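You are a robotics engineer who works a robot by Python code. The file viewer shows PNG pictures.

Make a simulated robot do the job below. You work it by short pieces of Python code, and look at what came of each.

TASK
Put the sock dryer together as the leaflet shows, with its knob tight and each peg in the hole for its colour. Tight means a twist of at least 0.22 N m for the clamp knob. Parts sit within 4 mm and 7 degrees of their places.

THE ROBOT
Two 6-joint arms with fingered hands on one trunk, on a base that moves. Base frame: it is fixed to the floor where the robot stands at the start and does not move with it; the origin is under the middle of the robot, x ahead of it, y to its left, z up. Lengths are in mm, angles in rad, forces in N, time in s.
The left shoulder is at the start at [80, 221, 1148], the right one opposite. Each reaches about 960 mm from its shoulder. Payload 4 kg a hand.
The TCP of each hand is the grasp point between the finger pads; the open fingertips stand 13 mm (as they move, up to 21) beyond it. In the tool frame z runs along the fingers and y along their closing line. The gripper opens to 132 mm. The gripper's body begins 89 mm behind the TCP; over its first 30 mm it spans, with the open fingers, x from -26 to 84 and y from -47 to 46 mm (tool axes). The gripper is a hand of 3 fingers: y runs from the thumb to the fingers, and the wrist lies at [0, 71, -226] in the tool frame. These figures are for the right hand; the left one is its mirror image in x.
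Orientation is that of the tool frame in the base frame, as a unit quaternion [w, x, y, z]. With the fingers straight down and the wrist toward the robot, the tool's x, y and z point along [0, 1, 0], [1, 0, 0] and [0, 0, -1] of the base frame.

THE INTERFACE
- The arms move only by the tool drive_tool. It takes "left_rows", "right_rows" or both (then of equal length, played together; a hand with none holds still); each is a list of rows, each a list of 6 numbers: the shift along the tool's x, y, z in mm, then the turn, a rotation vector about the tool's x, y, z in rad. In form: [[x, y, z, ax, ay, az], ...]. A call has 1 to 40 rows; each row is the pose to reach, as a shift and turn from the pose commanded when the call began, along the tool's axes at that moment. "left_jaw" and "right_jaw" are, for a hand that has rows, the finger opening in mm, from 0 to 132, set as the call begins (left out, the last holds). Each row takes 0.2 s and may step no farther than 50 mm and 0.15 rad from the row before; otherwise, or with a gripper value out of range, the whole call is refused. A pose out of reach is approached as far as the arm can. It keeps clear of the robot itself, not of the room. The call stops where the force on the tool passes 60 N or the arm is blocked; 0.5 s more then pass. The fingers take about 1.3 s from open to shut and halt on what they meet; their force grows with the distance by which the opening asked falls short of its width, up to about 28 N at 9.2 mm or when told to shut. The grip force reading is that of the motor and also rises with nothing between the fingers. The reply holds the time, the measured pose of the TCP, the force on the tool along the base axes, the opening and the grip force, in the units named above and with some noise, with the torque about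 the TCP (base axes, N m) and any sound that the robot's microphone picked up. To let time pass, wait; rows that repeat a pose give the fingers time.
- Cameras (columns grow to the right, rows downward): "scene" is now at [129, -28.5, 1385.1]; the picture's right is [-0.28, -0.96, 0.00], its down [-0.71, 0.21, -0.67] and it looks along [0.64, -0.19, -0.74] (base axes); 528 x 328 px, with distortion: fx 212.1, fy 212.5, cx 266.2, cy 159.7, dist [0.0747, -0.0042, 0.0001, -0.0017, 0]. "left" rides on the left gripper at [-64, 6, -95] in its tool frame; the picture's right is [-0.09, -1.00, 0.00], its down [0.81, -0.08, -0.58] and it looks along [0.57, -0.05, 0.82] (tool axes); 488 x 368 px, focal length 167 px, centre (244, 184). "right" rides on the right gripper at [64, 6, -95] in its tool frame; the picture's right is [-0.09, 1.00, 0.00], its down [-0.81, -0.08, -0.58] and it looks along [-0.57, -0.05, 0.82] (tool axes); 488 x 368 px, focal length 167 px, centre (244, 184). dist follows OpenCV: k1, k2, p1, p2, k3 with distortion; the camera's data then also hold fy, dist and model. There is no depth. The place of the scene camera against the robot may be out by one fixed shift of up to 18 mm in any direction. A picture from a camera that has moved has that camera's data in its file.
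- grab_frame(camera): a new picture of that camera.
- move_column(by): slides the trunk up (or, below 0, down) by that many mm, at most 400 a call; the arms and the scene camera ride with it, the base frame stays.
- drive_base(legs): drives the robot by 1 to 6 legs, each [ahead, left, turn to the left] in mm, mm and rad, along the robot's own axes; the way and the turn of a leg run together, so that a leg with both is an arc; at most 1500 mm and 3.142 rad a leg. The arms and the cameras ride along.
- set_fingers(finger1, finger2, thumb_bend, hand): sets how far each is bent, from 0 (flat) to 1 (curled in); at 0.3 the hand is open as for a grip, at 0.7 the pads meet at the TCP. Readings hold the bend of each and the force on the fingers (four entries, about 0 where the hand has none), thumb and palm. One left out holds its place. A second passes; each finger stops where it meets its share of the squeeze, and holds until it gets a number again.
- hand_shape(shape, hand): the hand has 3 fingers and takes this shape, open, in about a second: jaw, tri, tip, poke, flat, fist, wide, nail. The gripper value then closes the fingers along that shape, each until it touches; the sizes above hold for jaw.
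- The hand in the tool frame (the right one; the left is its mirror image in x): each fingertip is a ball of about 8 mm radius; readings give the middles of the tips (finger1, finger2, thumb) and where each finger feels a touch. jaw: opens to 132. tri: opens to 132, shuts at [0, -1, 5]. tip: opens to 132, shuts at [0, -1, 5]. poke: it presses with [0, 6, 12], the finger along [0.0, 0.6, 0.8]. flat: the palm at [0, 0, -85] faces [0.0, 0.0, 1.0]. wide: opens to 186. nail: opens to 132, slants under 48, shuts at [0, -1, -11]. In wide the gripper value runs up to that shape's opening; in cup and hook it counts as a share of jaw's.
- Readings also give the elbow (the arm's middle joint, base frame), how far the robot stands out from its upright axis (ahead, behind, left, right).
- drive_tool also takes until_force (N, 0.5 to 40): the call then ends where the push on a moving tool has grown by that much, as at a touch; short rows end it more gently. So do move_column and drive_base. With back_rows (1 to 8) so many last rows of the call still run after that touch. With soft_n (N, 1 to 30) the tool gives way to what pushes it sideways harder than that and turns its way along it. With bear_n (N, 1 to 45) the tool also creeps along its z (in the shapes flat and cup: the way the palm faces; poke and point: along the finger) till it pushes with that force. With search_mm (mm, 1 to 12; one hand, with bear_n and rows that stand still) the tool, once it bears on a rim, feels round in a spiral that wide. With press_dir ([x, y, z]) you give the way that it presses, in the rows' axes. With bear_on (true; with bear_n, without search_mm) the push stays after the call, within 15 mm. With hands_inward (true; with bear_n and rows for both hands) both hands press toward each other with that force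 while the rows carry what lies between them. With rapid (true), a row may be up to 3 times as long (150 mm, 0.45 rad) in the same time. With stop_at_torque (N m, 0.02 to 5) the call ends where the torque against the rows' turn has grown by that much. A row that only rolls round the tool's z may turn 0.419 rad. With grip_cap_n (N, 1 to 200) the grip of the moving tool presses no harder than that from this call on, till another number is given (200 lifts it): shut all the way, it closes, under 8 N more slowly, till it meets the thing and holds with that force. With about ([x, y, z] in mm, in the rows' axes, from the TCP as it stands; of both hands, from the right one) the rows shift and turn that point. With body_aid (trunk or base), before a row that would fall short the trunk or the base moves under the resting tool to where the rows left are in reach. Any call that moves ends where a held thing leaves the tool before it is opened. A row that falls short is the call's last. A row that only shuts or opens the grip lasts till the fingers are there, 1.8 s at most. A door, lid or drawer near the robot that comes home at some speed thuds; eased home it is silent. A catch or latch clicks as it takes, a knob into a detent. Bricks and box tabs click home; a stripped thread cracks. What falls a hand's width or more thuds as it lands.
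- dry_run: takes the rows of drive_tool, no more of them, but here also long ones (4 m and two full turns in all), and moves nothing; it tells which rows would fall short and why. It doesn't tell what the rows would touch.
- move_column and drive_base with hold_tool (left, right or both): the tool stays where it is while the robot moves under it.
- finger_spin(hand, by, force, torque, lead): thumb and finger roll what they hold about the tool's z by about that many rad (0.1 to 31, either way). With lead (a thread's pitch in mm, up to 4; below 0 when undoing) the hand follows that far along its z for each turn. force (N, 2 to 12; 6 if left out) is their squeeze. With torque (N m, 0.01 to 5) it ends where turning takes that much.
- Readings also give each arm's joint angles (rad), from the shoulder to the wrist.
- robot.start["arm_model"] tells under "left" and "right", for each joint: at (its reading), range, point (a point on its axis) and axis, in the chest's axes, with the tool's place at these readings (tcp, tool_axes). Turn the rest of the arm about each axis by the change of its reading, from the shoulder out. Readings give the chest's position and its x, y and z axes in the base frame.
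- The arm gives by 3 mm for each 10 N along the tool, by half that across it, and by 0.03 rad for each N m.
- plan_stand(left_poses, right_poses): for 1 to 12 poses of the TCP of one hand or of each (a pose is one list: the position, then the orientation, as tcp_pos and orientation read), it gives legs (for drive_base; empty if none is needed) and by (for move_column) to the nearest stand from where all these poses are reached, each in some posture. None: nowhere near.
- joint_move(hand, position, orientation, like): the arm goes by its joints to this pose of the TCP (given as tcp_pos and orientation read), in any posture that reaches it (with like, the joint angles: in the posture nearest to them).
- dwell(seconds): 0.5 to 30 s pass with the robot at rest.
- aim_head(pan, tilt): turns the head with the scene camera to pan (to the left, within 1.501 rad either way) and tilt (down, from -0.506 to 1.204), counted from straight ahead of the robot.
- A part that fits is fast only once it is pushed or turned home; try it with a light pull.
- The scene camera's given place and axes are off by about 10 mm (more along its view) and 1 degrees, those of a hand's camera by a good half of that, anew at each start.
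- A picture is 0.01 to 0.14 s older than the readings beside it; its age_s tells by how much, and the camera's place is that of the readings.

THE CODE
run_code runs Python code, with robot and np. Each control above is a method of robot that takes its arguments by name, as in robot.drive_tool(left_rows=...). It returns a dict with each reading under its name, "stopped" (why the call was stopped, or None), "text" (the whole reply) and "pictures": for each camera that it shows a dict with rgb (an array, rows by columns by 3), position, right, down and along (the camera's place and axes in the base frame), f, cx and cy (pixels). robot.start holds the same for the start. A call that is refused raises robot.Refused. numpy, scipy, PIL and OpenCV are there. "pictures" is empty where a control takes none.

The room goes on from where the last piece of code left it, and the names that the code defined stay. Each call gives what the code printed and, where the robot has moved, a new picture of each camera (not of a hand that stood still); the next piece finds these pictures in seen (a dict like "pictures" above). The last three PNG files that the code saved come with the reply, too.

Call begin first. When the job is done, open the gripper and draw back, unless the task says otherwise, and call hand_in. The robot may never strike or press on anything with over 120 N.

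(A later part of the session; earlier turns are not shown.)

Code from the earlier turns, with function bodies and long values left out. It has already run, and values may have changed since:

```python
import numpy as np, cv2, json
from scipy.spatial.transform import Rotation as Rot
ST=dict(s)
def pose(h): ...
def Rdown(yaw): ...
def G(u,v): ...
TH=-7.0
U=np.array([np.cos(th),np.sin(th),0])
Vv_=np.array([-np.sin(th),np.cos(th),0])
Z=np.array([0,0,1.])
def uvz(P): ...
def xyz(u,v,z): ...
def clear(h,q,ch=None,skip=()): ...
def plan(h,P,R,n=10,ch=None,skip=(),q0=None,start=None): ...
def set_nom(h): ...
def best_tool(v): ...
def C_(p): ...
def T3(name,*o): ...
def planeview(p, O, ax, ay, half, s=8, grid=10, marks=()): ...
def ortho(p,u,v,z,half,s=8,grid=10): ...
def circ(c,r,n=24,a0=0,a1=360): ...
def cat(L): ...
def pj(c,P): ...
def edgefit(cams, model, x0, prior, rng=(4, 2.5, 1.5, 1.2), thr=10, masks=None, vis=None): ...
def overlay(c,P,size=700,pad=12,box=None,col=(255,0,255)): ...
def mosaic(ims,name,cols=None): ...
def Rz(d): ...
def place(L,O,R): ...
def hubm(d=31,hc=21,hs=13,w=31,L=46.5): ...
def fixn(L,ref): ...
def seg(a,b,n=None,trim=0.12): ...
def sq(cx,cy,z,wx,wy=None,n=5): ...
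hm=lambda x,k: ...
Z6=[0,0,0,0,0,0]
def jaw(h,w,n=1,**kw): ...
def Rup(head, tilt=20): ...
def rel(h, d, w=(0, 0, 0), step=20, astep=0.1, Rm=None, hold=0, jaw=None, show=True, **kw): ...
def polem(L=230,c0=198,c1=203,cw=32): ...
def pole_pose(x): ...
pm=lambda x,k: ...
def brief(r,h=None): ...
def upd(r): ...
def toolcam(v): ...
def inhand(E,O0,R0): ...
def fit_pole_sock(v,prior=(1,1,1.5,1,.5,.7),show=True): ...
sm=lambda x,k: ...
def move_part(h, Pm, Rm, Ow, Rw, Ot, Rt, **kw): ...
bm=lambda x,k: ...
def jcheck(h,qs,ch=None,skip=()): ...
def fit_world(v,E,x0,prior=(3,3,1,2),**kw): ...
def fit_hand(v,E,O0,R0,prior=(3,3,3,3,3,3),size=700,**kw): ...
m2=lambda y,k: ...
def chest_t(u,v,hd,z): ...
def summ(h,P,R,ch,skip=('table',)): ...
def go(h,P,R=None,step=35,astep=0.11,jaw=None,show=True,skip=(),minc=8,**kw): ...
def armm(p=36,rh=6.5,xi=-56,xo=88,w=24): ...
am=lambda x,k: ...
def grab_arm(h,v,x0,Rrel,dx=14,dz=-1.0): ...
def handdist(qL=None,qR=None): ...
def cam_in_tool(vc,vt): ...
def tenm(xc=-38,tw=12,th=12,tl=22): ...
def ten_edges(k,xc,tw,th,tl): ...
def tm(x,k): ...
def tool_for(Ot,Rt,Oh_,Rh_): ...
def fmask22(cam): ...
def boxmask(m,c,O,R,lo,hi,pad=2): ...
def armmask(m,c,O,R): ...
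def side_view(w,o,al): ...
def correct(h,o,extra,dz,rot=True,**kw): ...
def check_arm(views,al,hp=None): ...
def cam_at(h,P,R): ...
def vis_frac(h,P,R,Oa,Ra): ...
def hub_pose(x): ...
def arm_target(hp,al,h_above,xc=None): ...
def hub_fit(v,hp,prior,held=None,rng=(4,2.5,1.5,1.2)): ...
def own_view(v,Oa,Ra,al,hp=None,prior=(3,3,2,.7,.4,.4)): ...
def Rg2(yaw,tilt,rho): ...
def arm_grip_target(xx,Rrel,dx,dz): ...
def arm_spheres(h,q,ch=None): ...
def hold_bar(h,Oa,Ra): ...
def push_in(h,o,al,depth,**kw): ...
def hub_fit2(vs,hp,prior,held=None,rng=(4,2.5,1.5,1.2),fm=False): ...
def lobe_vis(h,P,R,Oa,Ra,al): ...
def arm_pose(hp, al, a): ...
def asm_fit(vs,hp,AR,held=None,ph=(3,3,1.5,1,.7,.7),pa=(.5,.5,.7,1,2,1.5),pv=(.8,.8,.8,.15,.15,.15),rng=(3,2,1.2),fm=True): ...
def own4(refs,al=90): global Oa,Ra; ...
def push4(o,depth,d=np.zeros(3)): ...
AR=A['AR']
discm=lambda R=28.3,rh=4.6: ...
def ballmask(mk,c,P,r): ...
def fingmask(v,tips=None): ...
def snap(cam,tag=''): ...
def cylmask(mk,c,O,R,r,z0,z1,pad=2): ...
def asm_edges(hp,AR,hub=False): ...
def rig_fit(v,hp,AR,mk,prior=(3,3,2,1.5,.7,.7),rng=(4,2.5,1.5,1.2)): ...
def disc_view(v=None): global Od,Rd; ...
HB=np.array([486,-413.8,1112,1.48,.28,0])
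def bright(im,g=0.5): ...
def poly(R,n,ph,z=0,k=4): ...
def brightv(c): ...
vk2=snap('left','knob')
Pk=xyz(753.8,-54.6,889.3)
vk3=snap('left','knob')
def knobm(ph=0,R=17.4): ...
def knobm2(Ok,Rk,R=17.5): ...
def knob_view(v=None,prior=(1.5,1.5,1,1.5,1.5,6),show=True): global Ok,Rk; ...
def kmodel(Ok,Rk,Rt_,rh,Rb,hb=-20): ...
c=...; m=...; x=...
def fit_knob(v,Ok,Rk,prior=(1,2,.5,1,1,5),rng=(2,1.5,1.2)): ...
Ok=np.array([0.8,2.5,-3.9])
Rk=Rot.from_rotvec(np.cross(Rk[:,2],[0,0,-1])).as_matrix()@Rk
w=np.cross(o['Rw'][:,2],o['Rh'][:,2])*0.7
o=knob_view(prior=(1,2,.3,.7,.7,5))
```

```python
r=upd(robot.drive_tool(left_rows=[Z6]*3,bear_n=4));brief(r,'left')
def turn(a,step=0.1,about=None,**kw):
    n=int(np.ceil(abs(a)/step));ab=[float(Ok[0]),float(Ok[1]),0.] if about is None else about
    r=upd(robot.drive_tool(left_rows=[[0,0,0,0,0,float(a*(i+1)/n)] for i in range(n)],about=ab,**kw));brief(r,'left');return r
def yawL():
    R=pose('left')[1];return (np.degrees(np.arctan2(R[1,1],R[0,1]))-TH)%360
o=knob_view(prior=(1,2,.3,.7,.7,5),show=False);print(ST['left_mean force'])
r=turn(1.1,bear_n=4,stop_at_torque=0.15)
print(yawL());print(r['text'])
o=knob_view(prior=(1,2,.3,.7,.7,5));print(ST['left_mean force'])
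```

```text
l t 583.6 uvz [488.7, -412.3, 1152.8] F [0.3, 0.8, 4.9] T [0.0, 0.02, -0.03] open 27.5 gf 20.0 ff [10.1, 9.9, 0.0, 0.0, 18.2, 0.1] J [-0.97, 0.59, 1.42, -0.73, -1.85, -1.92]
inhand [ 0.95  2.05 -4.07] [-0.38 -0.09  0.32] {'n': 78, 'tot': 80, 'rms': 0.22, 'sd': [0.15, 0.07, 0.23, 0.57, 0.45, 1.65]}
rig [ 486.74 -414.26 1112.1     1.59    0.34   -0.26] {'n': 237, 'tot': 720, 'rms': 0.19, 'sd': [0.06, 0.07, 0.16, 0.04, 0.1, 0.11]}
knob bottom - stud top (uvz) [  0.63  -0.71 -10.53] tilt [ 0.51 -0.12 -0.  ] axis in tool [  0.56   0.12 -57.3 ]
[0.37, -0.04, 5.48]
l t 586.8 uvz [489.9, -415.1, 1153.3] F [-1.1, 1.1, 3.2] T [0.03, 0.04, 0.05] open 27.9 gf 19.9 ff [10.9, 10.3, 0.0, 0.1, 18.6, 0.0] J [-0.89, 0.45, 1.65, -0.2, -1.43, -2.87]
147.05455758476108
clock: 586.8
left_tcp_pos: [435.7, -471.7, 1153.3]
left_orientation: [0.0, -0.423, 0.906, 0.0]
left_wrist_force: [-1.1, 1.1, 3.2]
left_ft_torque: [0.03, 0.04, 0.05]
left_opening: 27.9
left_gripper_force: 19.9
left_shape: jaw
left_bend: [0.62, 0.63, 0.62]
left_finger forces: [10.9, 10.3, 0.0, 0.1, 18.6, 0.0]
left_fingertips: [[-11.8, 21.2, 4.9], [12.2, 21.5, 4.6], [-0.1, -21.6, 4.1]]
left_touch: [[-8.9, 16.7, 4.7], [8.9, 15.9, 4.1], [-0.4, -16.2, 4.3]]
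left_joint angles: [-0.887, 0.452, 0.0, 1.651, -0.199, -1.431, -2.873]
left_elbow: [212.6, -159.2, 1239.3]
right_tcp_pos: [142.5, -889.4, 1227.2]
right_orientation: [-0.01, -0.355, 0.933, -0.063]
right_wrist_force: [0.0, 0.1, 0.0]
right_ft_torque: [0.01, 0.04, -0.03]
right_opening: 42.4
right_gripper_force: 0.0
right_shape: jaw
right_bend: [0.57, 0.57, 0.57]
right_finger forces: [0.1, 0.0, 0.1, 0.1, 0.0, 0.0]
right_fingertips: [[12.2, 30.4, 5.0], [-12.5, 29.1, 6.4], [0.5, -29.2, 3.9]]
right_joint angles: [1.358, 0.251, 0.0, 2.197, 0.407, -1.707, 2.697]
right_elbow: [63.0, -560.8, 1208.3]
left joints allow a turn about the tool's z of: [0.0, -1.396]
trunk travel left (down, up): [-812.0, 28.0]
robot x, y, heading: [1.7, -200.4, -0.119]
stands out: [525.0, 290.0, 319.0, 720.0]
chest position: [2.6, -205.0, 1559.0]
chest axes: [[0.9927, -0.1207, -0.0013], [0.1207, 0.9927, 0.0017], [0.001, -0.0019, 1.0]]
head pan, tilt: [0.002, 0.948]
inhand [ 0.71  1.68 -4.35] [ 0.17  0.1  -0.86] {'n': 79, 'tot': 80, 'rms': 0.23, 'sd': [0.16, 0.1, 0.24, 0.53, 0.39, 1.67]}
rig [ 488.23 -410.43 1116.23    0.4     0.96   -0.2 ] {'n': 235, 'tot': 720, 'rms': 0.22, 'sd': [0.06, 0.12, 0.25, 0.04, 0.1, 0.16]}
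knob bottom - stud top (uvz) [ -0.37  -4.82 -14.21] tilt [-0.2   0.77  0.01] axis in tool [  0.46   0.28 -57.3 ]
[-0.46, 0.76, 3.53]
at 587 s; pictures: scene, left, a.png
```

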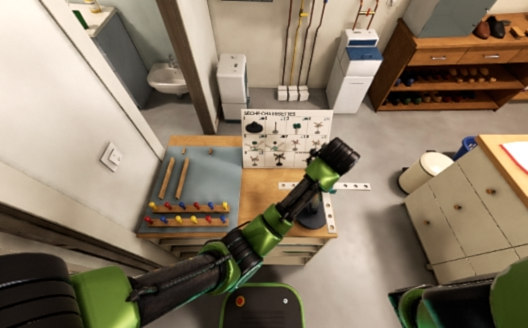

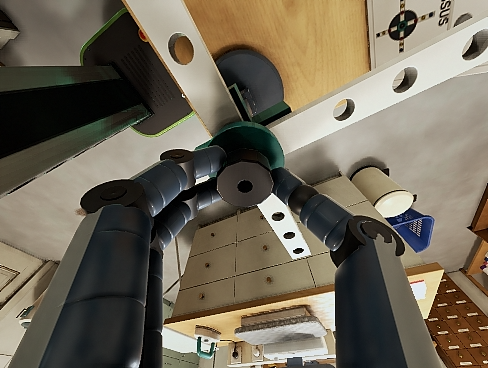

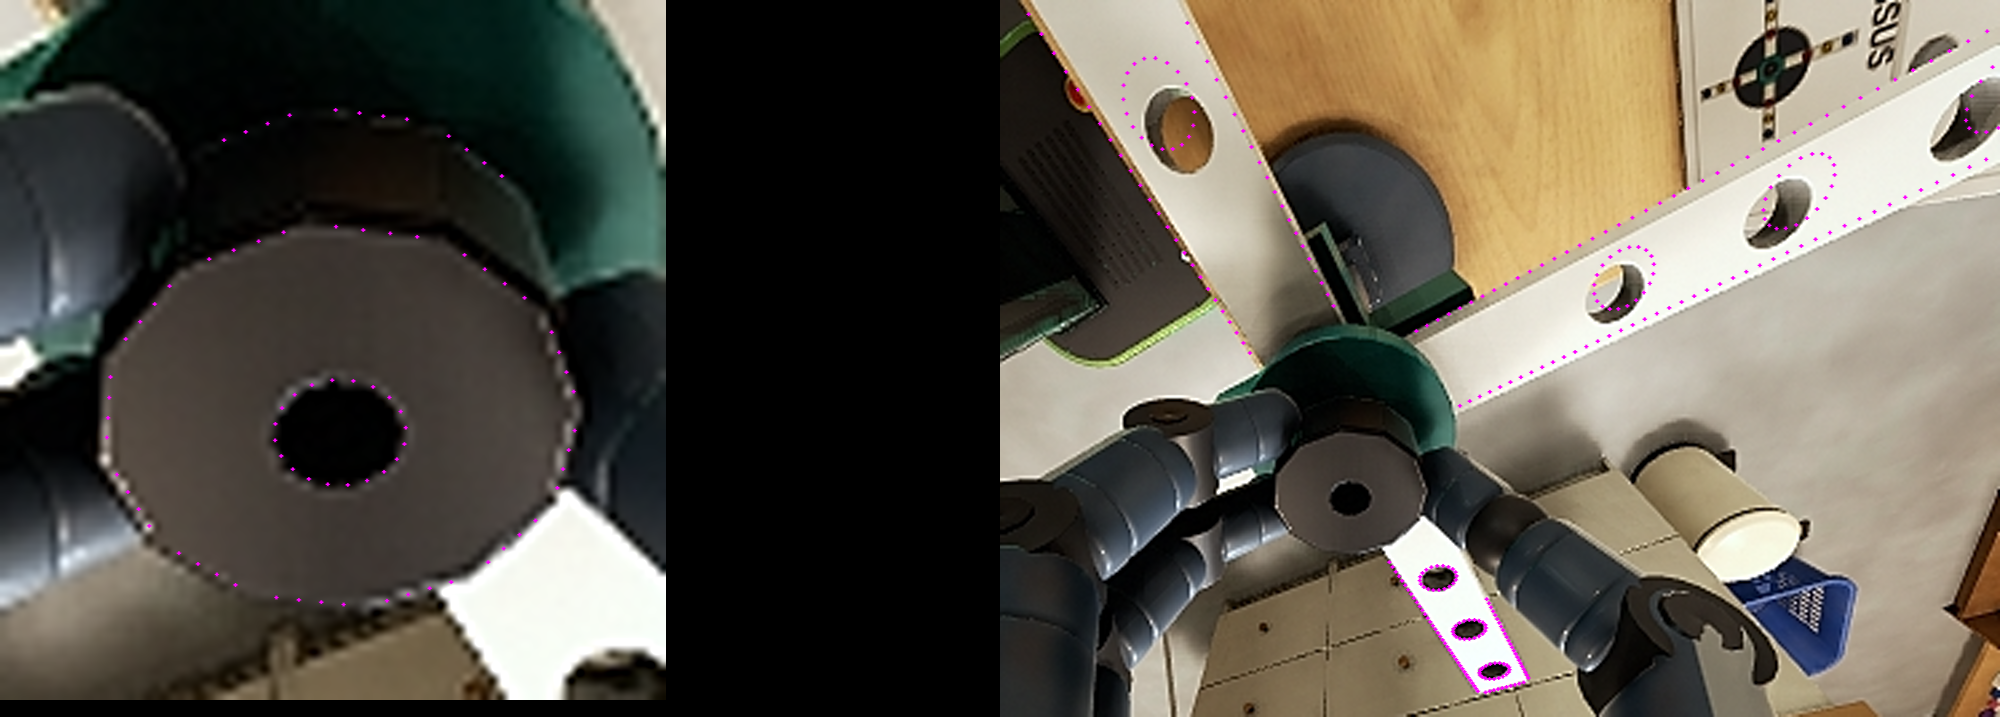

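```python
def rig_fit2(v,hp,mk,yaws=(0,-1.5,-3,-4.5,1.5,3),prior=(3,3,2,1.5,.7,.7)):
    c=C_(v);m=lambda x,k: asm_edges(x,AR);best=None
    for dy in yaws:
        x,info=edgefit([c],m,hp+[0,0,0,dy,0,0],prior,rng=(5,3,1.5,1.2),masks=[mk],thr=8)
        if best is None or info['n']>best[1]['n']:best=(x,info)
    x,info=best;print('rig',x,info['n'],info['rms'])
    P=m(x,0)[0];P=P[(P-c['position'])@c['along']>10];uv=pj(c,P).round().astype(int);ok=(uv[:,0]>0)&(uv[:,0]<488)&(uv[:,1]>0)&(uv[:,1]<368)
    return x,overlay(c,P[ok&(mk[uv[:,1].clip(0,367),uv[:,0].clip(0,487)]>0)],1000,10)
def knob_view(v=None,prior=(1.5,2,1,.7,.7,8),show=True):
    global Ok,Rk,HB
    v=v or snap('left','knob');Ok,Rk,im=fit_knob(v,Ok,Rk,prior,rng=(3,2,1.5,1.2))
    Pm,Rm=best_tool(v);Ow,Rw=Pm+Rm@Ok,Rm@Rk
    mk=cylmask(fingmask(v),C_(v),Ow,Rw,18,0,-20);cylmask(mk,C_(v),xyz(HB[0],HB[1],1133),np.eye(3),29,0,-10)
    x,im2=rig_fit2(v,HB,mk,yaws=(0,-2,-4,2));HB=np.r_[x[:2],1112,x[3:]]
    O,Rh=hub_pose(x);top=O+Rh[:,2]*35.5;bot=Ow-Rw[:,2]*20
    e=bot-top;print('knob bottom - stud top (uvz)',uvz(e),'tilt',uvz(Rw[:,2]-Rh[:,2])*57.3)
    if show:mosaic([im,im2],'a.png')
    return dict(Pm=Pm,Rm=Rm,Ow=Ow,Rw=Rw,e=e,Rh=Rh,x=x,v=v)
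o=knob_view(o['v'])
AB=[0.7,2.0,0.]
def stroke(press=None,dz=0.0,tq=0.15,a=1.047,up=0,step=0.13,grip=20):
    jaw('left',42,1)
    n=4;r=upd(robot.drive_tool(left_rows=[[0,0,-up*(i+1)/n,0,0,-STK[0]*(i+1)/n] for i in range(n)],about=AB))
    jaw('left',15,1,grip_cap_n=grip);y0=yawL()
    n=int(np.ceil(a/step));kw=dict(bear_n=press) if press else {}
    r=upd(robot.drive_tool(left_rows=[[0,0,dz*(i+1)/n,0,0,a*(i+1)/n] for i in range(n)],about=AB,stop_at_torque=tq,**kw))
    y1=yawL();STK[0]=float(np.radians(207-y1));TOT[0]+=y0-y1
    print('yaw %.1f->%.1f tot %.0f'%(y0,y1,TOT[0]),'uvz',uvz(pose('left')[0]).round(1),'F',r['left_wrist_force'],'T',r['left_ft_torque'],'open',r['left_opening'],r['stopped'] or '')
    return r
STK=[float(np.radians(207-yawL()))];TOT=[63.]
for i in range(3):
    r=stroke(press=3,up=0.8)
    if r['stopped']:break
o=knob_view()
```

```text
inhand [ 0.11  1.91 -5.45] [-0.27 -0.16 -0.19] {'n': 80, 'tot': 80, 'rms': 0.2, 'sd': [0.18, 0.08, 0.29, 0.51, 0.37, 1.57]}
rig [ 487.65 -414.94 1111.88    0.19    0.39    0.08] 335 0.2
knob bottom - stud top (uvz) [ 0.13  0.06 -8.76] tilt [-0.33 -0.08 -0.  ]
yaw 206.8->147.2 tot 123 uvz [ 488.6 -415.5 1150.2] F [-0.3, 0.0, 2.6] T [0.05, 0.04, 0.06] open 29.4 
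yaw 207.0->147.1 tot 183 uvz [ 488.2 -415.3 1148.4] F [-1.3, -0.1, 3.0] T [0.02, 0.05, 0.02] open 28.5 
yaw 206.7->146.8 tot 242 uvz [ 488.8 -413.9 1146. ] F [1.7, -0.4, 2.3] T [-0.12, -0.15, 0.06] open 29.8 
inhand [ 2.67  2.11 -5.76] [ 0.1   0.19 -1.32] {'n': 34, 'tot': 80, 'rms': 0.26, 'sd': [0.35, 0.18, 0.56, 0.65, 0.62, 2.61]}
rig [ 485.62 -412.73 1111.81   -2.02   -0.28   -0.62] 336 0.22
knob bottom - stud top (uvz) [  0.5   -2.6  -15.58] tilt [ 0.36 -0.62  0.  ]
at 608 s; pictures: scene, left, a.png
```

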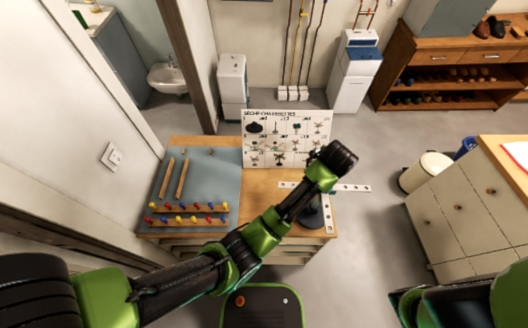

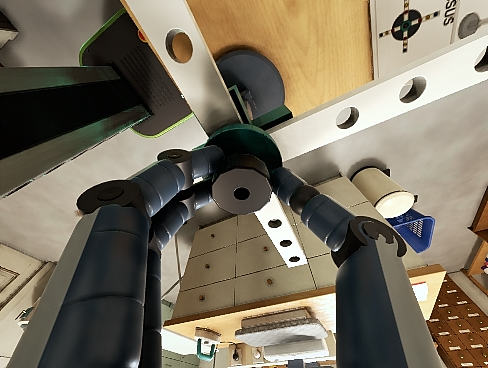

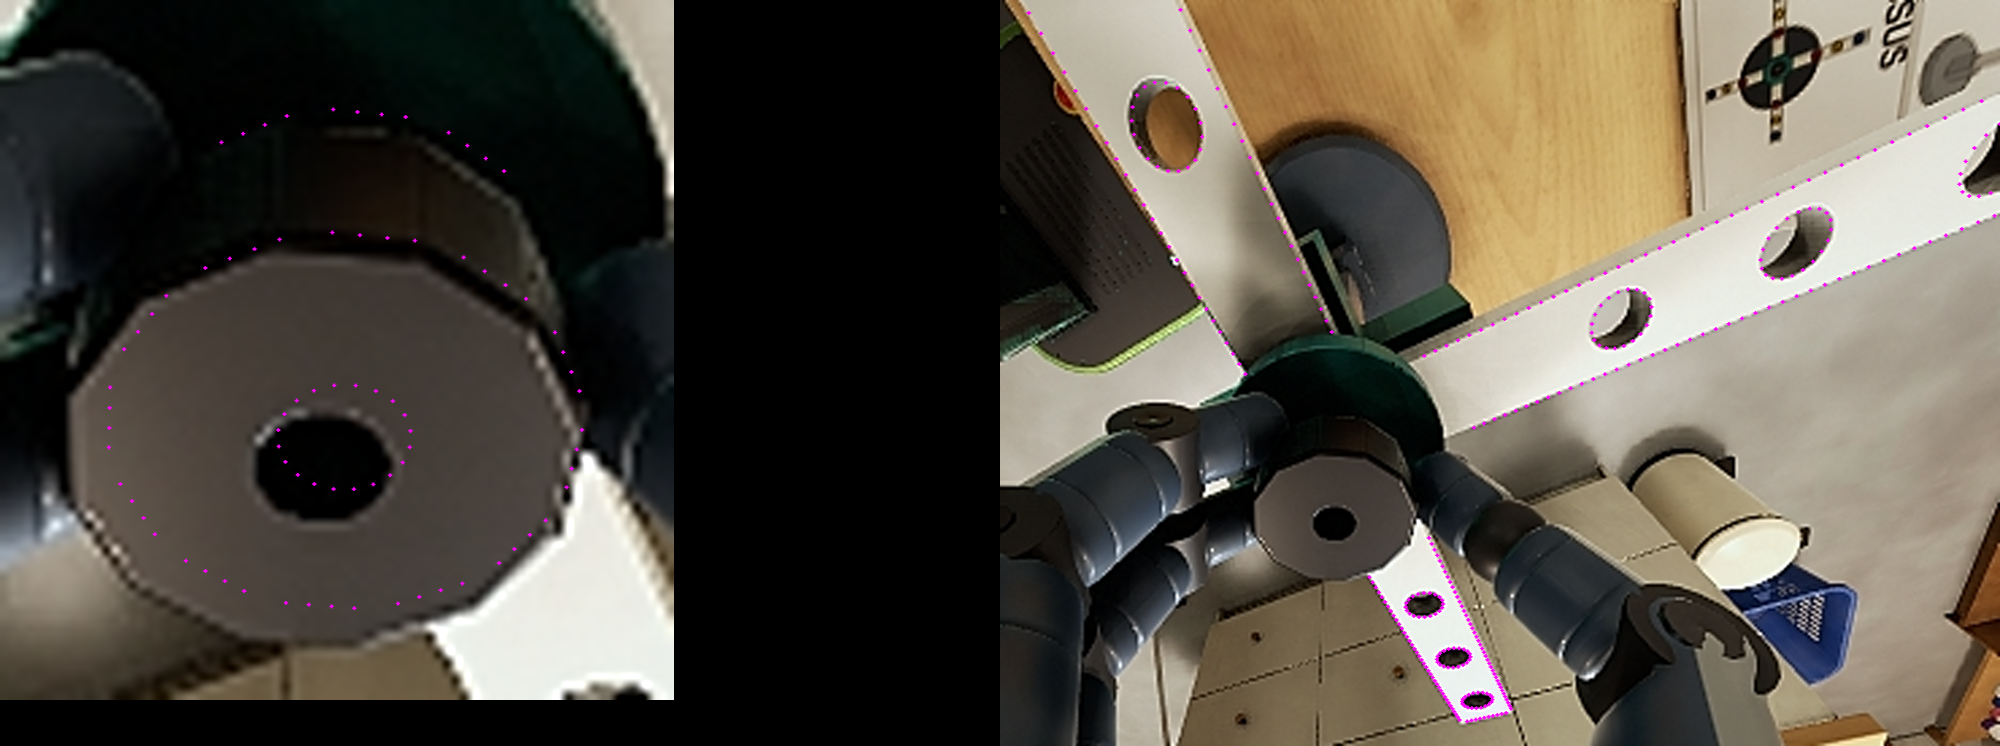

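```python
jaw('left',44,1)
rel('left',Z*7.0,step=4)
r=upd(robot.drive_tool(left_rows=[[0,0,0,0,0,-0.55*(i+1)/3] for i in range(3)],about=AB));STK[0]=float(np.radians(207-yawL()))
def knob_free(v=None,ph=None,z0=1157.5,show=True):
    global HB
    v=v or snap('left','knobfree');c=C_(v)
    mk=cylmask(fingmask(v),c,xyz(HB[0],HB[1],z0),np.eye(3),19,0,-20);cylmask(mk,c,xyz(HB[0],HB[1],1133),np.eye(3),29,0,-10)
    x,im2=rig_fit2(v,HB,mk,yaws=(0,-2,2));HB=np.r_[x[:2],1112,x[3:]]
    O,Rh=hub_pose(x);best=None
    for p0 in (0,7.5,15,22.5):
      for dz in (0,-3):
        def m(y,k):
            Rw=Rh@Rz(y[3]);Ow=O+Rh@[y[0],y[1],y[2]];cl=Rw.T@(c['position']-Ow)
            return place(poly(17.15,12,0)+[circ((0,0,0),4.72,20)],Ow,Rw)
        y,info=edgefit([brightv(c)],m,[0,0,z0-1112+dz,p0],[.35,.35,3,6],rng=(3,2,1.2),thr=4)
        sc=info['n']*(1-info['rms'])
        if best is None or sc>best[0]:best=(sc,y,info)
    _,y,info=best;print('knob top over hub %.2f'%y[2],'off',y[:2],'phase %.1f'%(y[3]%30),info['n'],info['rms'],'TCP',uvz(best_tool(v)[0]))
    if show:mosaic([overlay(brightv(c),m(y,0)[0],700,25),im2],'a.png')
    return dict(x=x,y=y,top=O+Rh@y[:3],v=v,Rh=Rh)
k=knob_free()
```

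```text
l t 610.0 uvz [487.5, -416.1, 1151.2] F [0.7, -0.7, -0.1] T [0.02, 0.01, 0.01] open 44.3 gf 0.0 ff [0.0, 0.0, 0.0, 0.0, 0.1, 0.0] J [-0.88, 0.45, 1.65, -0.19, -1.44, -2.88]
rig [ 487.4  -413.33 1112.03   -0.21    0.34    0.15] 473 0.18
knob top over hub 45.57 off [-0.38 -0.31] phase 13.4 68 0.2 TCP [ 488.   -413.63 1151.42]
at 612 s; pictures: scene, left, a.png
```

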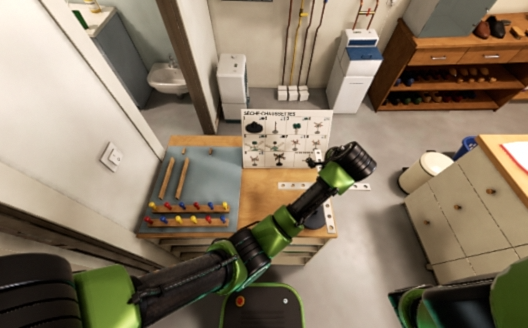

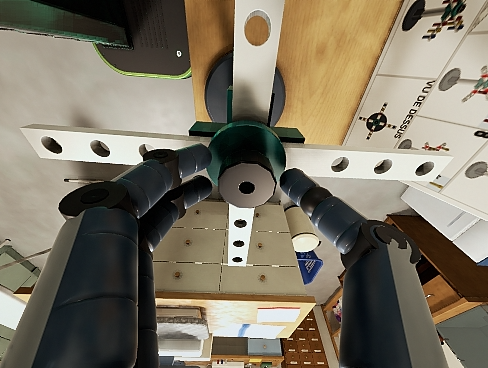

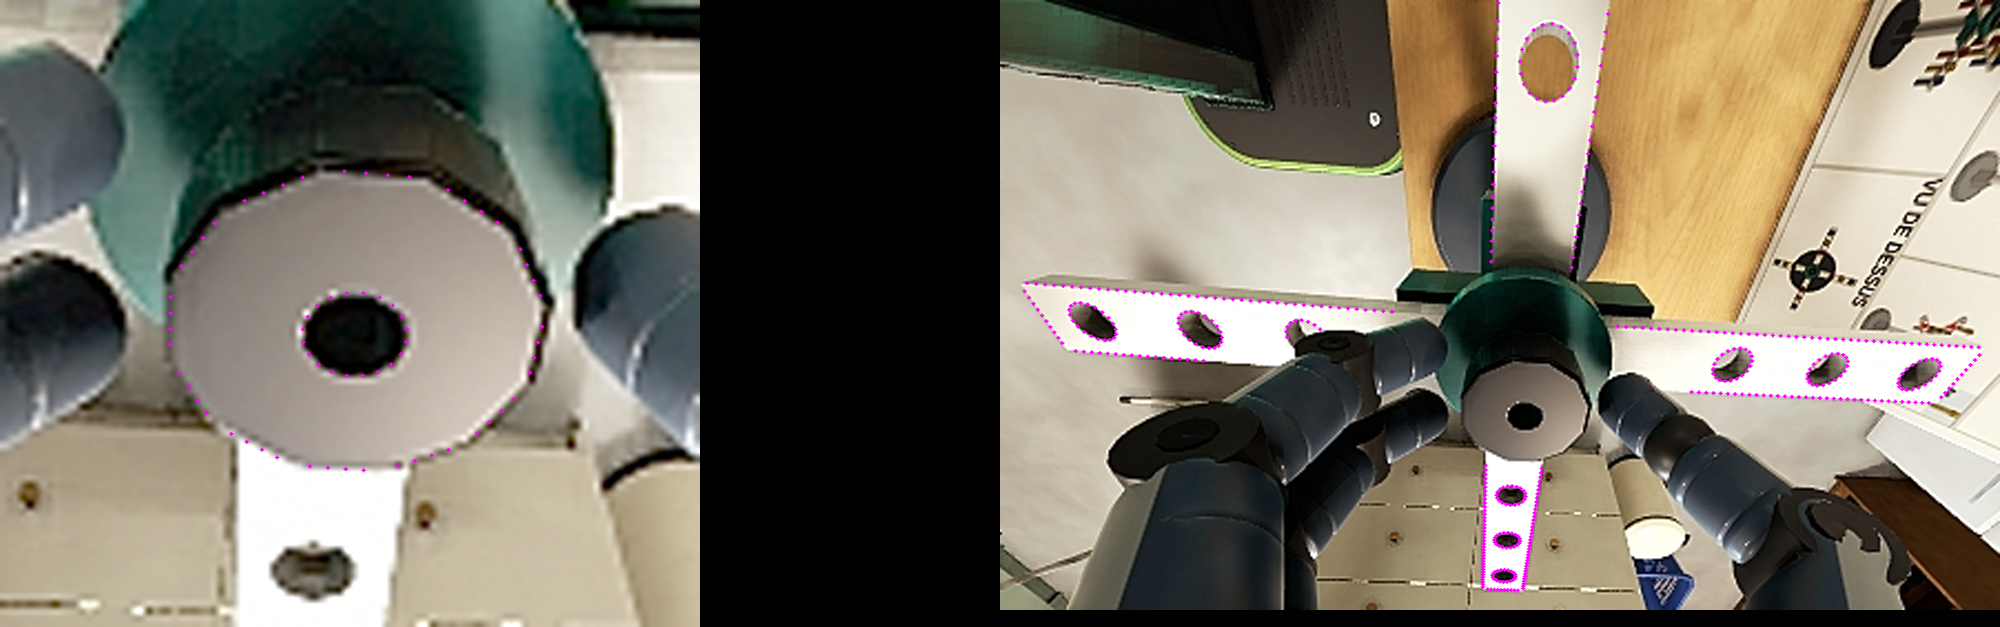

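```python
Pm,Rm=best_tool(k['v'])
d=k['top']-(Pm+Rm@[0.4,2.0,-4.5]);print(uvz(d))
rel('left',d,Rot.from_matrix(Rdown(TH+yawL())@Rm.T).as_rotvec(),Rm=Rm)
AB=[0.4,2.0,0.]
for i in range(6):
    r=stroke(dz=0.7,up=0.5 if i else 0,step=0.18)
    if r['stopped']:break
def back_and_look(**kw):
    jaw('left',44,1)
    a=float(np.radians(180-yawL()));upd(robot.drive_tool(left_rows=[[0,0,0,0,0,-a*(i+1)/3] for i in range(3)],about=AB));STK[0]=float(np.radians(207-yawL()))
    return knob_free(**kw)
k=back_and_look(z0=1156.5)
```

```text
[1.12 0.06 1.66]
l t 612.2 uvz [489.2, -413.1, 1154.5] F [-0.5, 0.1, -0.2] T [-0.02, 0.04, 0.02] open 44.1 gf 0.1 ff [0.0, 0.1, 0.0, 0.0, 0.1, 0.0] J [-0.94, 0.5, 1.58, -0.53, -1.59, -2.38]
yaw 207.0->147.0 tot 303 uvz [ 489.8 -414.5 1152. ] F [-1.5, 1.0, -0.6] T [0.03, 0.04, 0.07] open 29.9 
yaw 207.1->147.1 tot 363 uvz [ 488.6 -413.4 1151.8] F [0.5, -0.6, -0.2] T [0.03, 0.04, 0.02] open 29.8 
yaw 207.0->147.1 tot 423 uvz [ 489.1 -415.6 1152. ] F [0.9, 0.4, -0.5] T [0.02, 0.1, -0.02] open 28.2 
yaw 207.1->146.9 tot 483 uvz [ 489.2 -414.9 1151.8] F [-1.4, 1.1, 1.1] T [0.05, 0.07, -0.02] open 30.0 
yaw 207.1->147.3 tot 543 uvz [ 488.4 -414.8 1152.8] F [-0.2, 0.2, -0.8] T [0.03, 0.03, 0.06] open 29.4 
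yaw 206.8->146.8 tot 603 uvz [ 488.8 -415.3 1151.8] F [0.0, 0.4, -0.7] T [0.04, 0.04, 0.05] open 29.5 
rig [ 486.94 -414.15 1111.64   -3.66    0.34    0.04] 482 0.18
knob top over hub 44.27 off [-0.46 -0.39] phase 20.0 68 0.17 TCP [ 489.06 -414.33 1151.57]
at 646 s; pictures: scene, a.png
```

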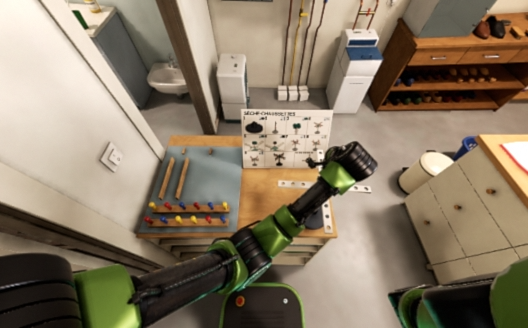

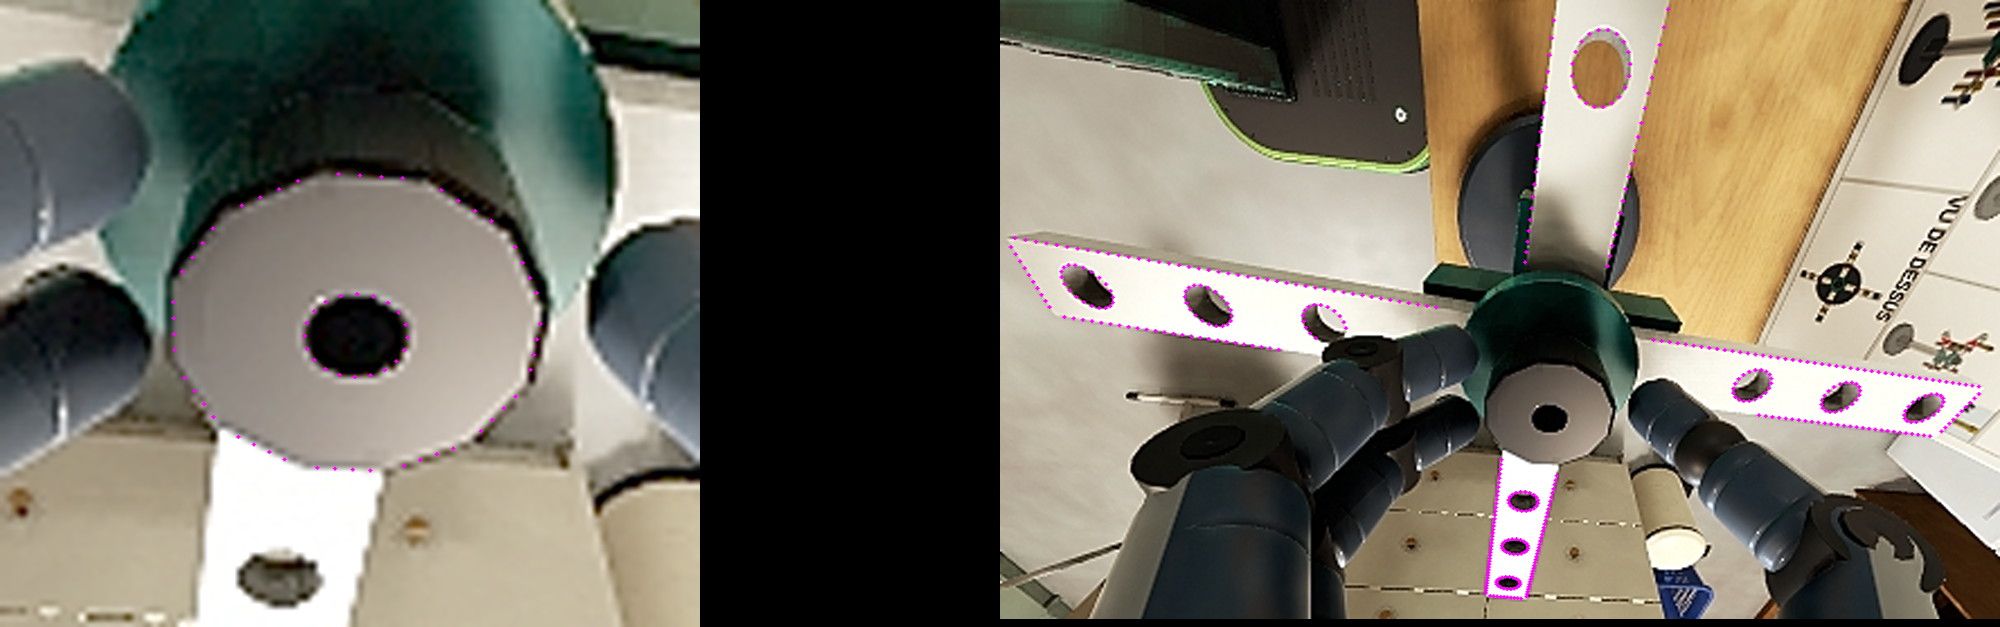

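```python
def recentre(k):
    Pm,Rm=best_tool(k['v']);d=k['top']-(Pm+Rm@[0.4,2.0,-4.5])
    rel('left',d,Rot.from_matrix(Rdown(TH+yawL())@Rm.T).as_rotvec(),Rm=Rm,show=False)
recentre(k)
for i in range(6):
    r=stroke(dz=0.7,up=0.5 if i else 0,step=0.15,tq=0.12)
    if r['stopped']:break
k=back_and_look(z0=1155.5)
```

```text
yaw 207.0->146.9 tot 663 uvz [ 488.2 -415.1 1149.5] F [1.2, -0.3, -0.7] T [0.01, -0.01, 0.03] open 29.7 
yaw 207.0->147.1 tot 723 uvz [ 488.9 -414.2 1150.5] F [1.4, 0.4, 0.4] T [0.05, 0.04, 0.04] open 29.1 
yaw 207.0->147.0 tot 783 uvz [ 487.9 -414.5 1150.4] F [0.0, 0.4, 0.0] T [0.04, 0.05, 0.05] open 30.1 
yaw 207.0->147.1 tot 842 uvz [ 488.4 -415.3 1149.5] F [-0.1, 1.0, -0.4] T [0.03, 0.03, 0.02] open 30.1 
yaw 207.0->146.8 tot 903 uvz [ 487.9 -414.  1150.5] F [-0.2, 0.2, -0.3] T [0.03, 0.04, 0.03] open 26.6 
yaw 207.0->147.2 tot 962 uvz [ 488.4 -414.  1150. ] F [0.5, -0.5, 0.3] T [0.02, 0.03, 0.03] open 28.2 
rig [ 486.64 -414.04 1111.9    -3.4     0.39    0.02] 485 0.18
knob top over hub 43.00 off [-0.43 -0.4 ] phase 19.2 68 0.2 TCP [ 487.77 -413.56 1149.96]
at 682 s; pictures: scene, a.png
```

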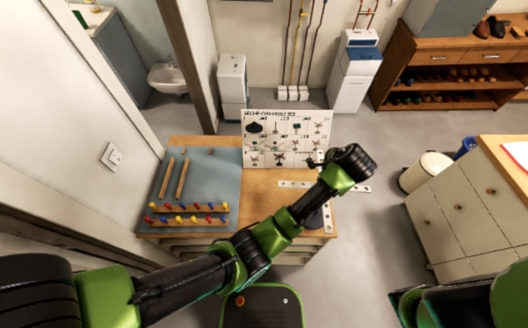

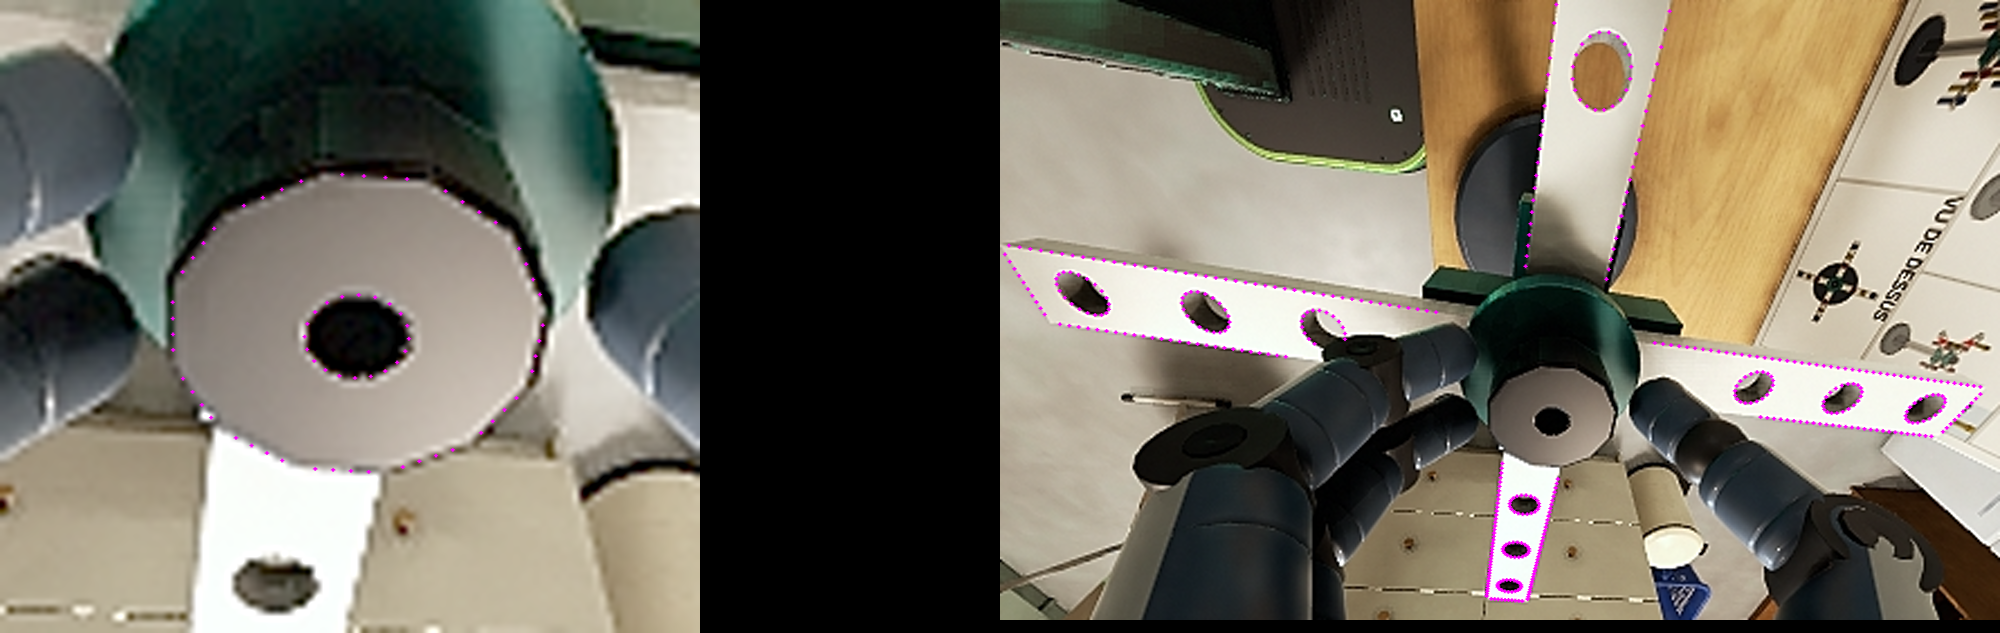

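```python
def rigyaw():
    global HB
    v=snap('left','ky');c=C_(v)
    mk=cylmask(fingmask(v),c,xyz(HB[0],HB[1],1155),np.eye(3),19,0,-20);cylmask(mk,c,xyz(HB[0],HB[1],1133),np.eye(3),29,0,-10)
    x,im2=rig_fit2(v,HB,mk,yaws=(0,-2.5));HB=np.r_[x[:2],1112,x[3:]];return x[3]
recentre(k);y00=HB[3]
for i in range(9):
    r=stroke(dz=0.7,up=0.5 if i else 0,step=0.1,tq=0.11)
    yy=rigyaw()
    if r['stopped'] or abs(yy-y00)>3 or r['left_ft_torque'][2]>0.1:break
print(ST['left_ft_torque'],ST['left_mean force'],[k_ for k_ in ST if 'mean' in k_])
```

```text
yaw 207.0->146.8 tot 1022 uvz [ 489.2 -415.5 1147.9] F [-0.8, -0.3, -0.5] T [0.07, 0.02, 0.04] open 29.1 
rig [ 488.06 -413.05 1112.3    -3.17    0.17    0.57] 339 0.21
yaw 207.1->147.4 tot 1082 uvz [ 489.1 -413.8 1148.9] F [-1.4, 0.3, 0.2] T [0.07, 0.03, 0.05] open 29.5 
rig [ 487.21 -413.08 1111.43   -3.32    0.27    0.27] 344 0.2
yaw 207.0->146.5 tot 1143 uvz [ 489.9 -415.2 1148.9] F [-0.8, 0.5, 0.2] T [0.01, 0.06, 0.03] open 28.8 
rig [ 487.1  -413.49 1111.9    -3.5     0.17    0.04] 340 0.2
yaw 207.0->147.1 tot 1203 uvz [ 489.  -414.9 1148.8] F [0.3, 0.2, -0.4] T [0.01, 0.02, 0.03] open 30.2 
rig [ 487.38 -413.55 1112.24   -3.28    0.29   -0.  ] 341 0.2
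yaw 207.1->147.1 tot 1263 uvz [ 489.3 -415.9 1147.1] F [-0.5, 1.4, 0.0] T [0.06, 0.06, 0.05] open 28.7 
rig [ 486.17 -414.83 1111.27   -1.88    0.15   -0.33] 337 0.2
yaw 207.2->147.3 tot 1323 uvz [ 488.9 -414.7 1147.6] F [-0.4, 1.7, 0.1] T [0.01, 0.04, 0.04] open 28.7 
rig [ 486.57 -414.11 1111.63   -2.01   -0.28   -0.48] 338 0.21
yaw 206.5->146.8 tot 1382 uvz [ 489.3 -415.9 1147.9] F [-1.0, 0.5, 0.2] T [0.09, 0.06, 0.04] open 28.4 
rig [ 487.36 -414.14 1111.81   -1.77   -0.46   -0.67] 331 0.24
yaw 207.0->147.2 tot 1442 uvz [ 488.  -415.1 1148.4] F [-1.1, 0.4, -0.3] T [0.03, 0.03, 0.04] open 29.1 
rig [ 487.01 -414.36 1110.87   -3.     -1.04   -0.94] 330 0.23
  >> ['stopped in row 10 (left hand): the torque grew by the amount asked; the commanded pose is now the measured one']
yaw 206.8->159.0 tot 1490 uvz [ 488.8 -416.5 1148.1] F [-0.4, 1.5, -0.2] T [0.01, 0.03, 0.05] open 28.0 stopped in row 10 (left hand): the torque grew by the amount asked; the commanded pose is now the measured one
rig [ 486.73 -414.45 1111.33   -3.93   -0.9    -0.86] 355 0.21
[0.04, 0.04, 0.05] [-0.46, 0.45, -0.26] ['left_mean force', 'right_mean force']
at 753 s; pictures: scene, left
```

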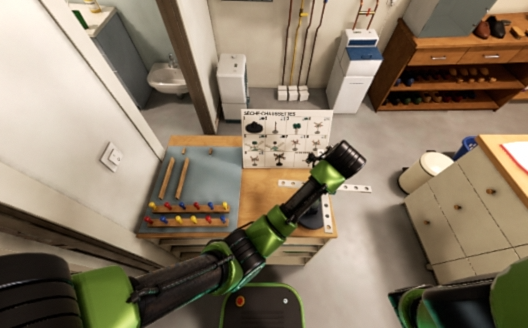

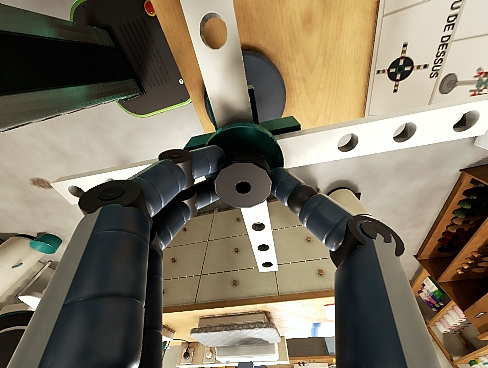

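```python
k=back_and_look(z0=1153.3)
recentre(k)
upd(robot.drive_tool(left_rows=[[0,0,0,0,0,-0.16*(i+1)] for i in range(3)],about=AB))
T0=np.mean([upd(robot.dwell(seconds=0.5))['left_ft_torque'] for _ in range(4)],0);print('zero',T0,yawL())
jaw('left',10,2,grip_cap_n=200)
def tq(n=3): return np.mean([upd(robot.dwell(seconds=0.5))['left_ft_torque'][2] for _ in range(n)])-T0[2]
print('gripped',tq(),ST['left_finger forces'])
upd(robot.drive_tool(left_rows=[[0,0,1.5,0,0,0]]*2));print(ST['left_wrist_force'])
for i in range(8):
    r=upd(robot.drive_tool(left_rows=[[0,0,0,0,0,0.0125*(j+1)] for j in range(2)],about=AB))
    t=r['left_ft_torque'][2];t2=tq(2);print('yaw %.1f'%yawL(),'T',t,round(t2,3),'F',ST['left_mean force'])
    if max(t,t2)>0.26:break
print(rigyaw())
```

```text
rig [ 487.12 -414.51 1113.18   -3.51   -0.27    0.02] 431 0.25
knob top over hub 39.63 off [-0.35 -0.79] phase 3.0 68 0.2 TCP [ 489.82 -414.21 1146.6 ]
zero [-0.01 -0.01  0.  ] 207.36334473811746
gripped -0.0016666666666666657 [13.1, 14.7, 0.0, 0.0, 26.3, 0.0]
[-0.2, -0.4, 0.2]
yaw 206.0 T 0.02 -0.005 F [0.18, 0.2, 0.15]
yaw 205.0 T 0.03 0.015 F [-0.05, 0.2, -0.25]
yaw 203.7 T 0.08 0.07 F [1.06, 0.07, -0.2]
yaw 202.1 T 0.12 0.095 F [0.9, 0.66, -0.05]
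yaw 200.6 T 0.14 0.145 F [1.4, 0.28, 0.21]
yaw 199.3 T 0.16 0.16 F [1.44, 0.2, 0.13]
yaw 198.0 T 0.12 0.17 F [-0.01, 0.29, -0.19]
yaw 196.5 T 0.2 0.17 F [-0.92, 0.42, -0.01]
rig [ 487.02 -414.78 1112.27   -4.44   -0.5     0.64] 336 0.25
-4.43745344522052
at 778 s; pictures: scene, left, a.png
```

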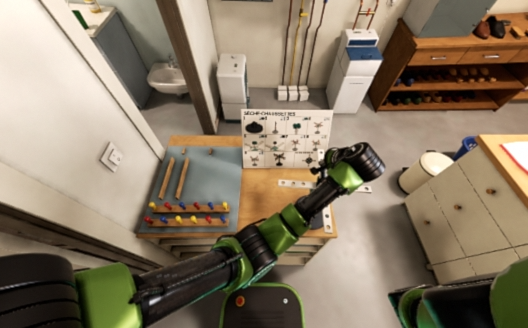

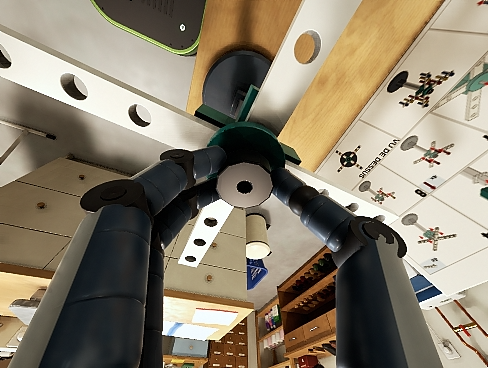

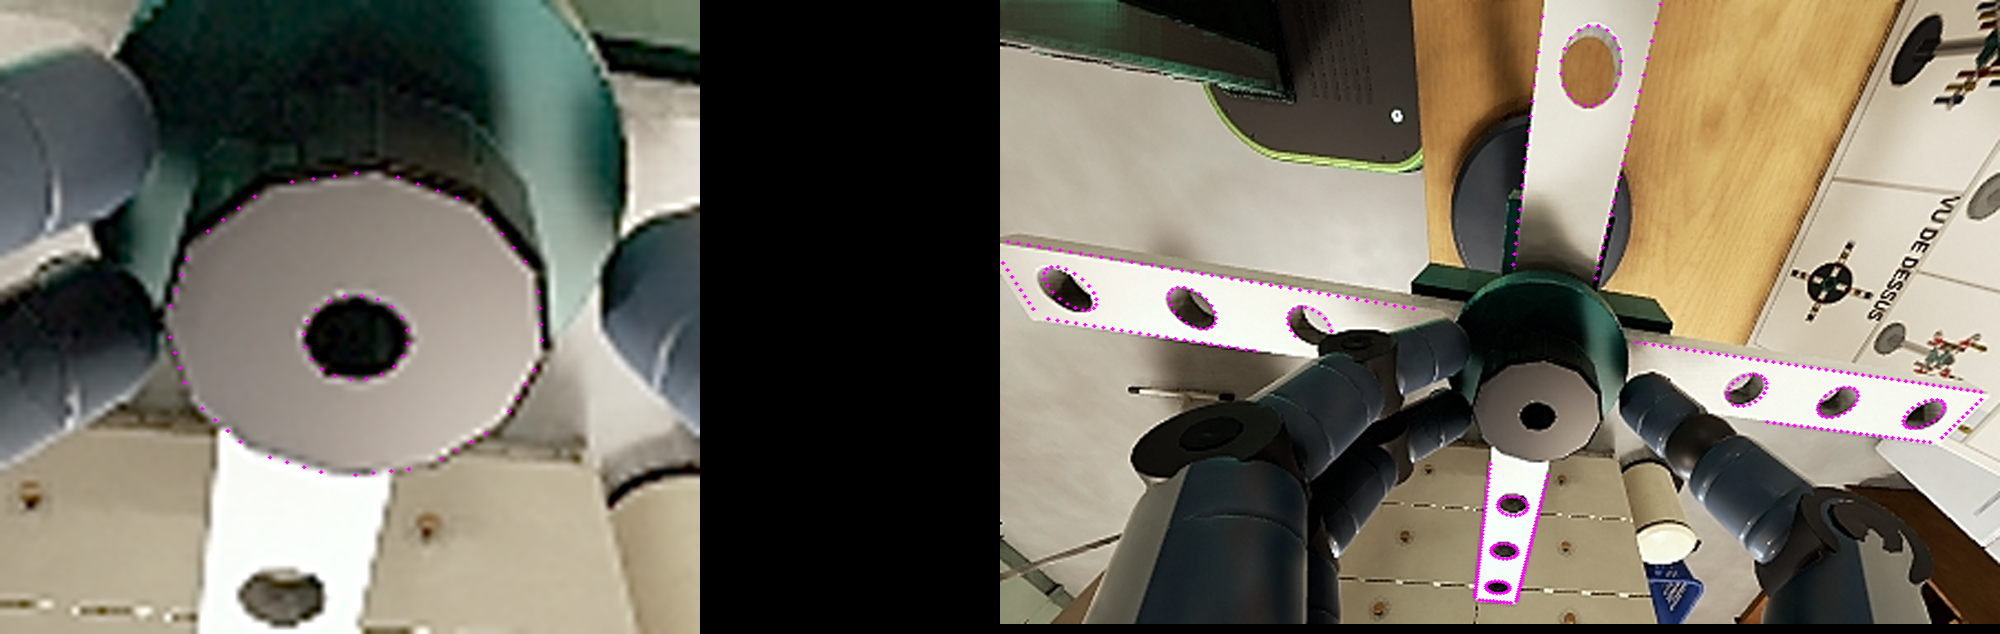

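```python
y00=HB[3]
for i in range(12):
    r=upd(robot.drive_tool(left_rows=[[0,0,0,0,0,0.015*(j+1)] for j in range(3)],about=AB))
    t=r['left_ft_torque'][2];t2=tq(2);print('yaw %.1f'%yawL(),'T',t,round(t2,3),'F',ST['left_mean force'],ST['left_opening'])
    if i%2==1:
        if abs(rigyaw()-y00)>3:break
    if t2>0.29:break
```

```text
yaw 194.1 T 0.18 0.185 F [-0.05, 0.86, 0.03] 28.5
yaw 191.6 T 0.22 0.195 F [0.28, -0.83, -0.13] 28.5
rig [ 486.76 -413.99 1113.43   -4.     -0.25   -0.63] 384 0.25
yaw 188.6 T 0.21 0.185 F [0.39, -0.14, 0.06] 28.5
yaw 186.2 T 0.24 0.2 F [0.52, 1.12, -0.02] 28.5
rig [ 487.18 -414.08 1113.69   -4.22   -0.22   -0.46] 428 0.25
yaw 183.7 T 0.2 0.225 F [0.76, 0.47, 0.11] 28.5
yaw 181.2 T 0.22 0.22 F [0.03, 0.58, -0.18] 28.5
rig [ 486.73 -414.07 1112.2    -4.36   -0.35   -0.53] 444 0.24
yaw 178.4 T 0.25 0.23 F [0.41, 0.82, -0.22] 28.8
yaw 175.9 T 0.26 0.24 F [2.23, -0.15, -0.23] 28.8
rig [ 486.91 -414.42 1113.08   -4.2    -0.23   -0.06] 447 0.26
yaw 173.5 T 0.24 0.235 F [0.16, 0.47, -0.27] 28.8
yaw 170.7 T 0.25 0.25 F [-0.31, 0.73, -0.15] 28.8
rig [ 486.75 -414.04 1113.86   -4.36   -0.21   -0.12] 434 0.26
yaw 168.4 T 0.29 0.255 F [-0.49, 1.07, -0.52] 28.8
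yaw 165.8 T 0.26 0.285 F [0.47, 0.95, -0.18] 28.8
rig [ 486.73 -413.96 1111.13   -4.37   -0.74   -0.99] 403 0.23
at 805 s; pictures: scene, left
```

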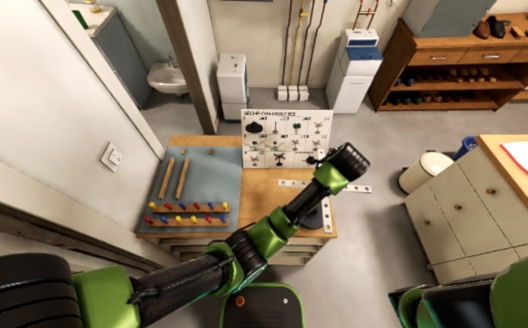

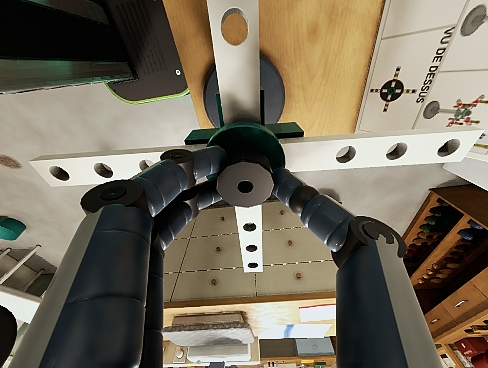

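```python
for i in range(6):
    r=upd(robot.drive_tool(left_rows=[[0,0,0,0,0,0.015*(j+1)] for j in range(3)],about=AB))
    t=r['left_ft_torque'][2];t2=tq(3);print('yaw %.1f'%yawL(),'T',t,round(t2,3),'F',ST['left_mean force'],ST['left_opening'])
    if i%2==1:
        if abs(rigyaw()-y00)>3:break
    if t2>0.325:break
print('mean torque',tq(8))
```

```text
yaw 162.9 T 0.29 0.275 F [0.45, 0.4, 0.01] 28.8
yaw 160.3 T 0.29 0.302 F [-0.3, 0.42, 0.35] 28.8
rig [ 487.09 -414.29 1110.49   -4.37   -1.02   -1.17] 375 0.22
yaw 157.8 T 0.29 0.302 F [0.42, 1.08, -0.15] 28.8
yaw 155.3 T 0.32 0.295 F [-1.02, 0.7, -0.09] 28.9
rig [ 487.3  -414.06 1109.97   -4.44   -1.21   -1.16] 350 0.22
yaw 152.7 T 0.31 0.322 F [-0.79, 0.69, -0.2] 28.9
yaw 150.1 T 0.33 0.328 F [1.24, 0.05, 0.38] 28.9
rig [ 486.8  -413.96 1110.45   -4.26   -1.24   -1.36] 334 0.21
mean torque 0.33875
at 825 s; pictures: scene, left
```

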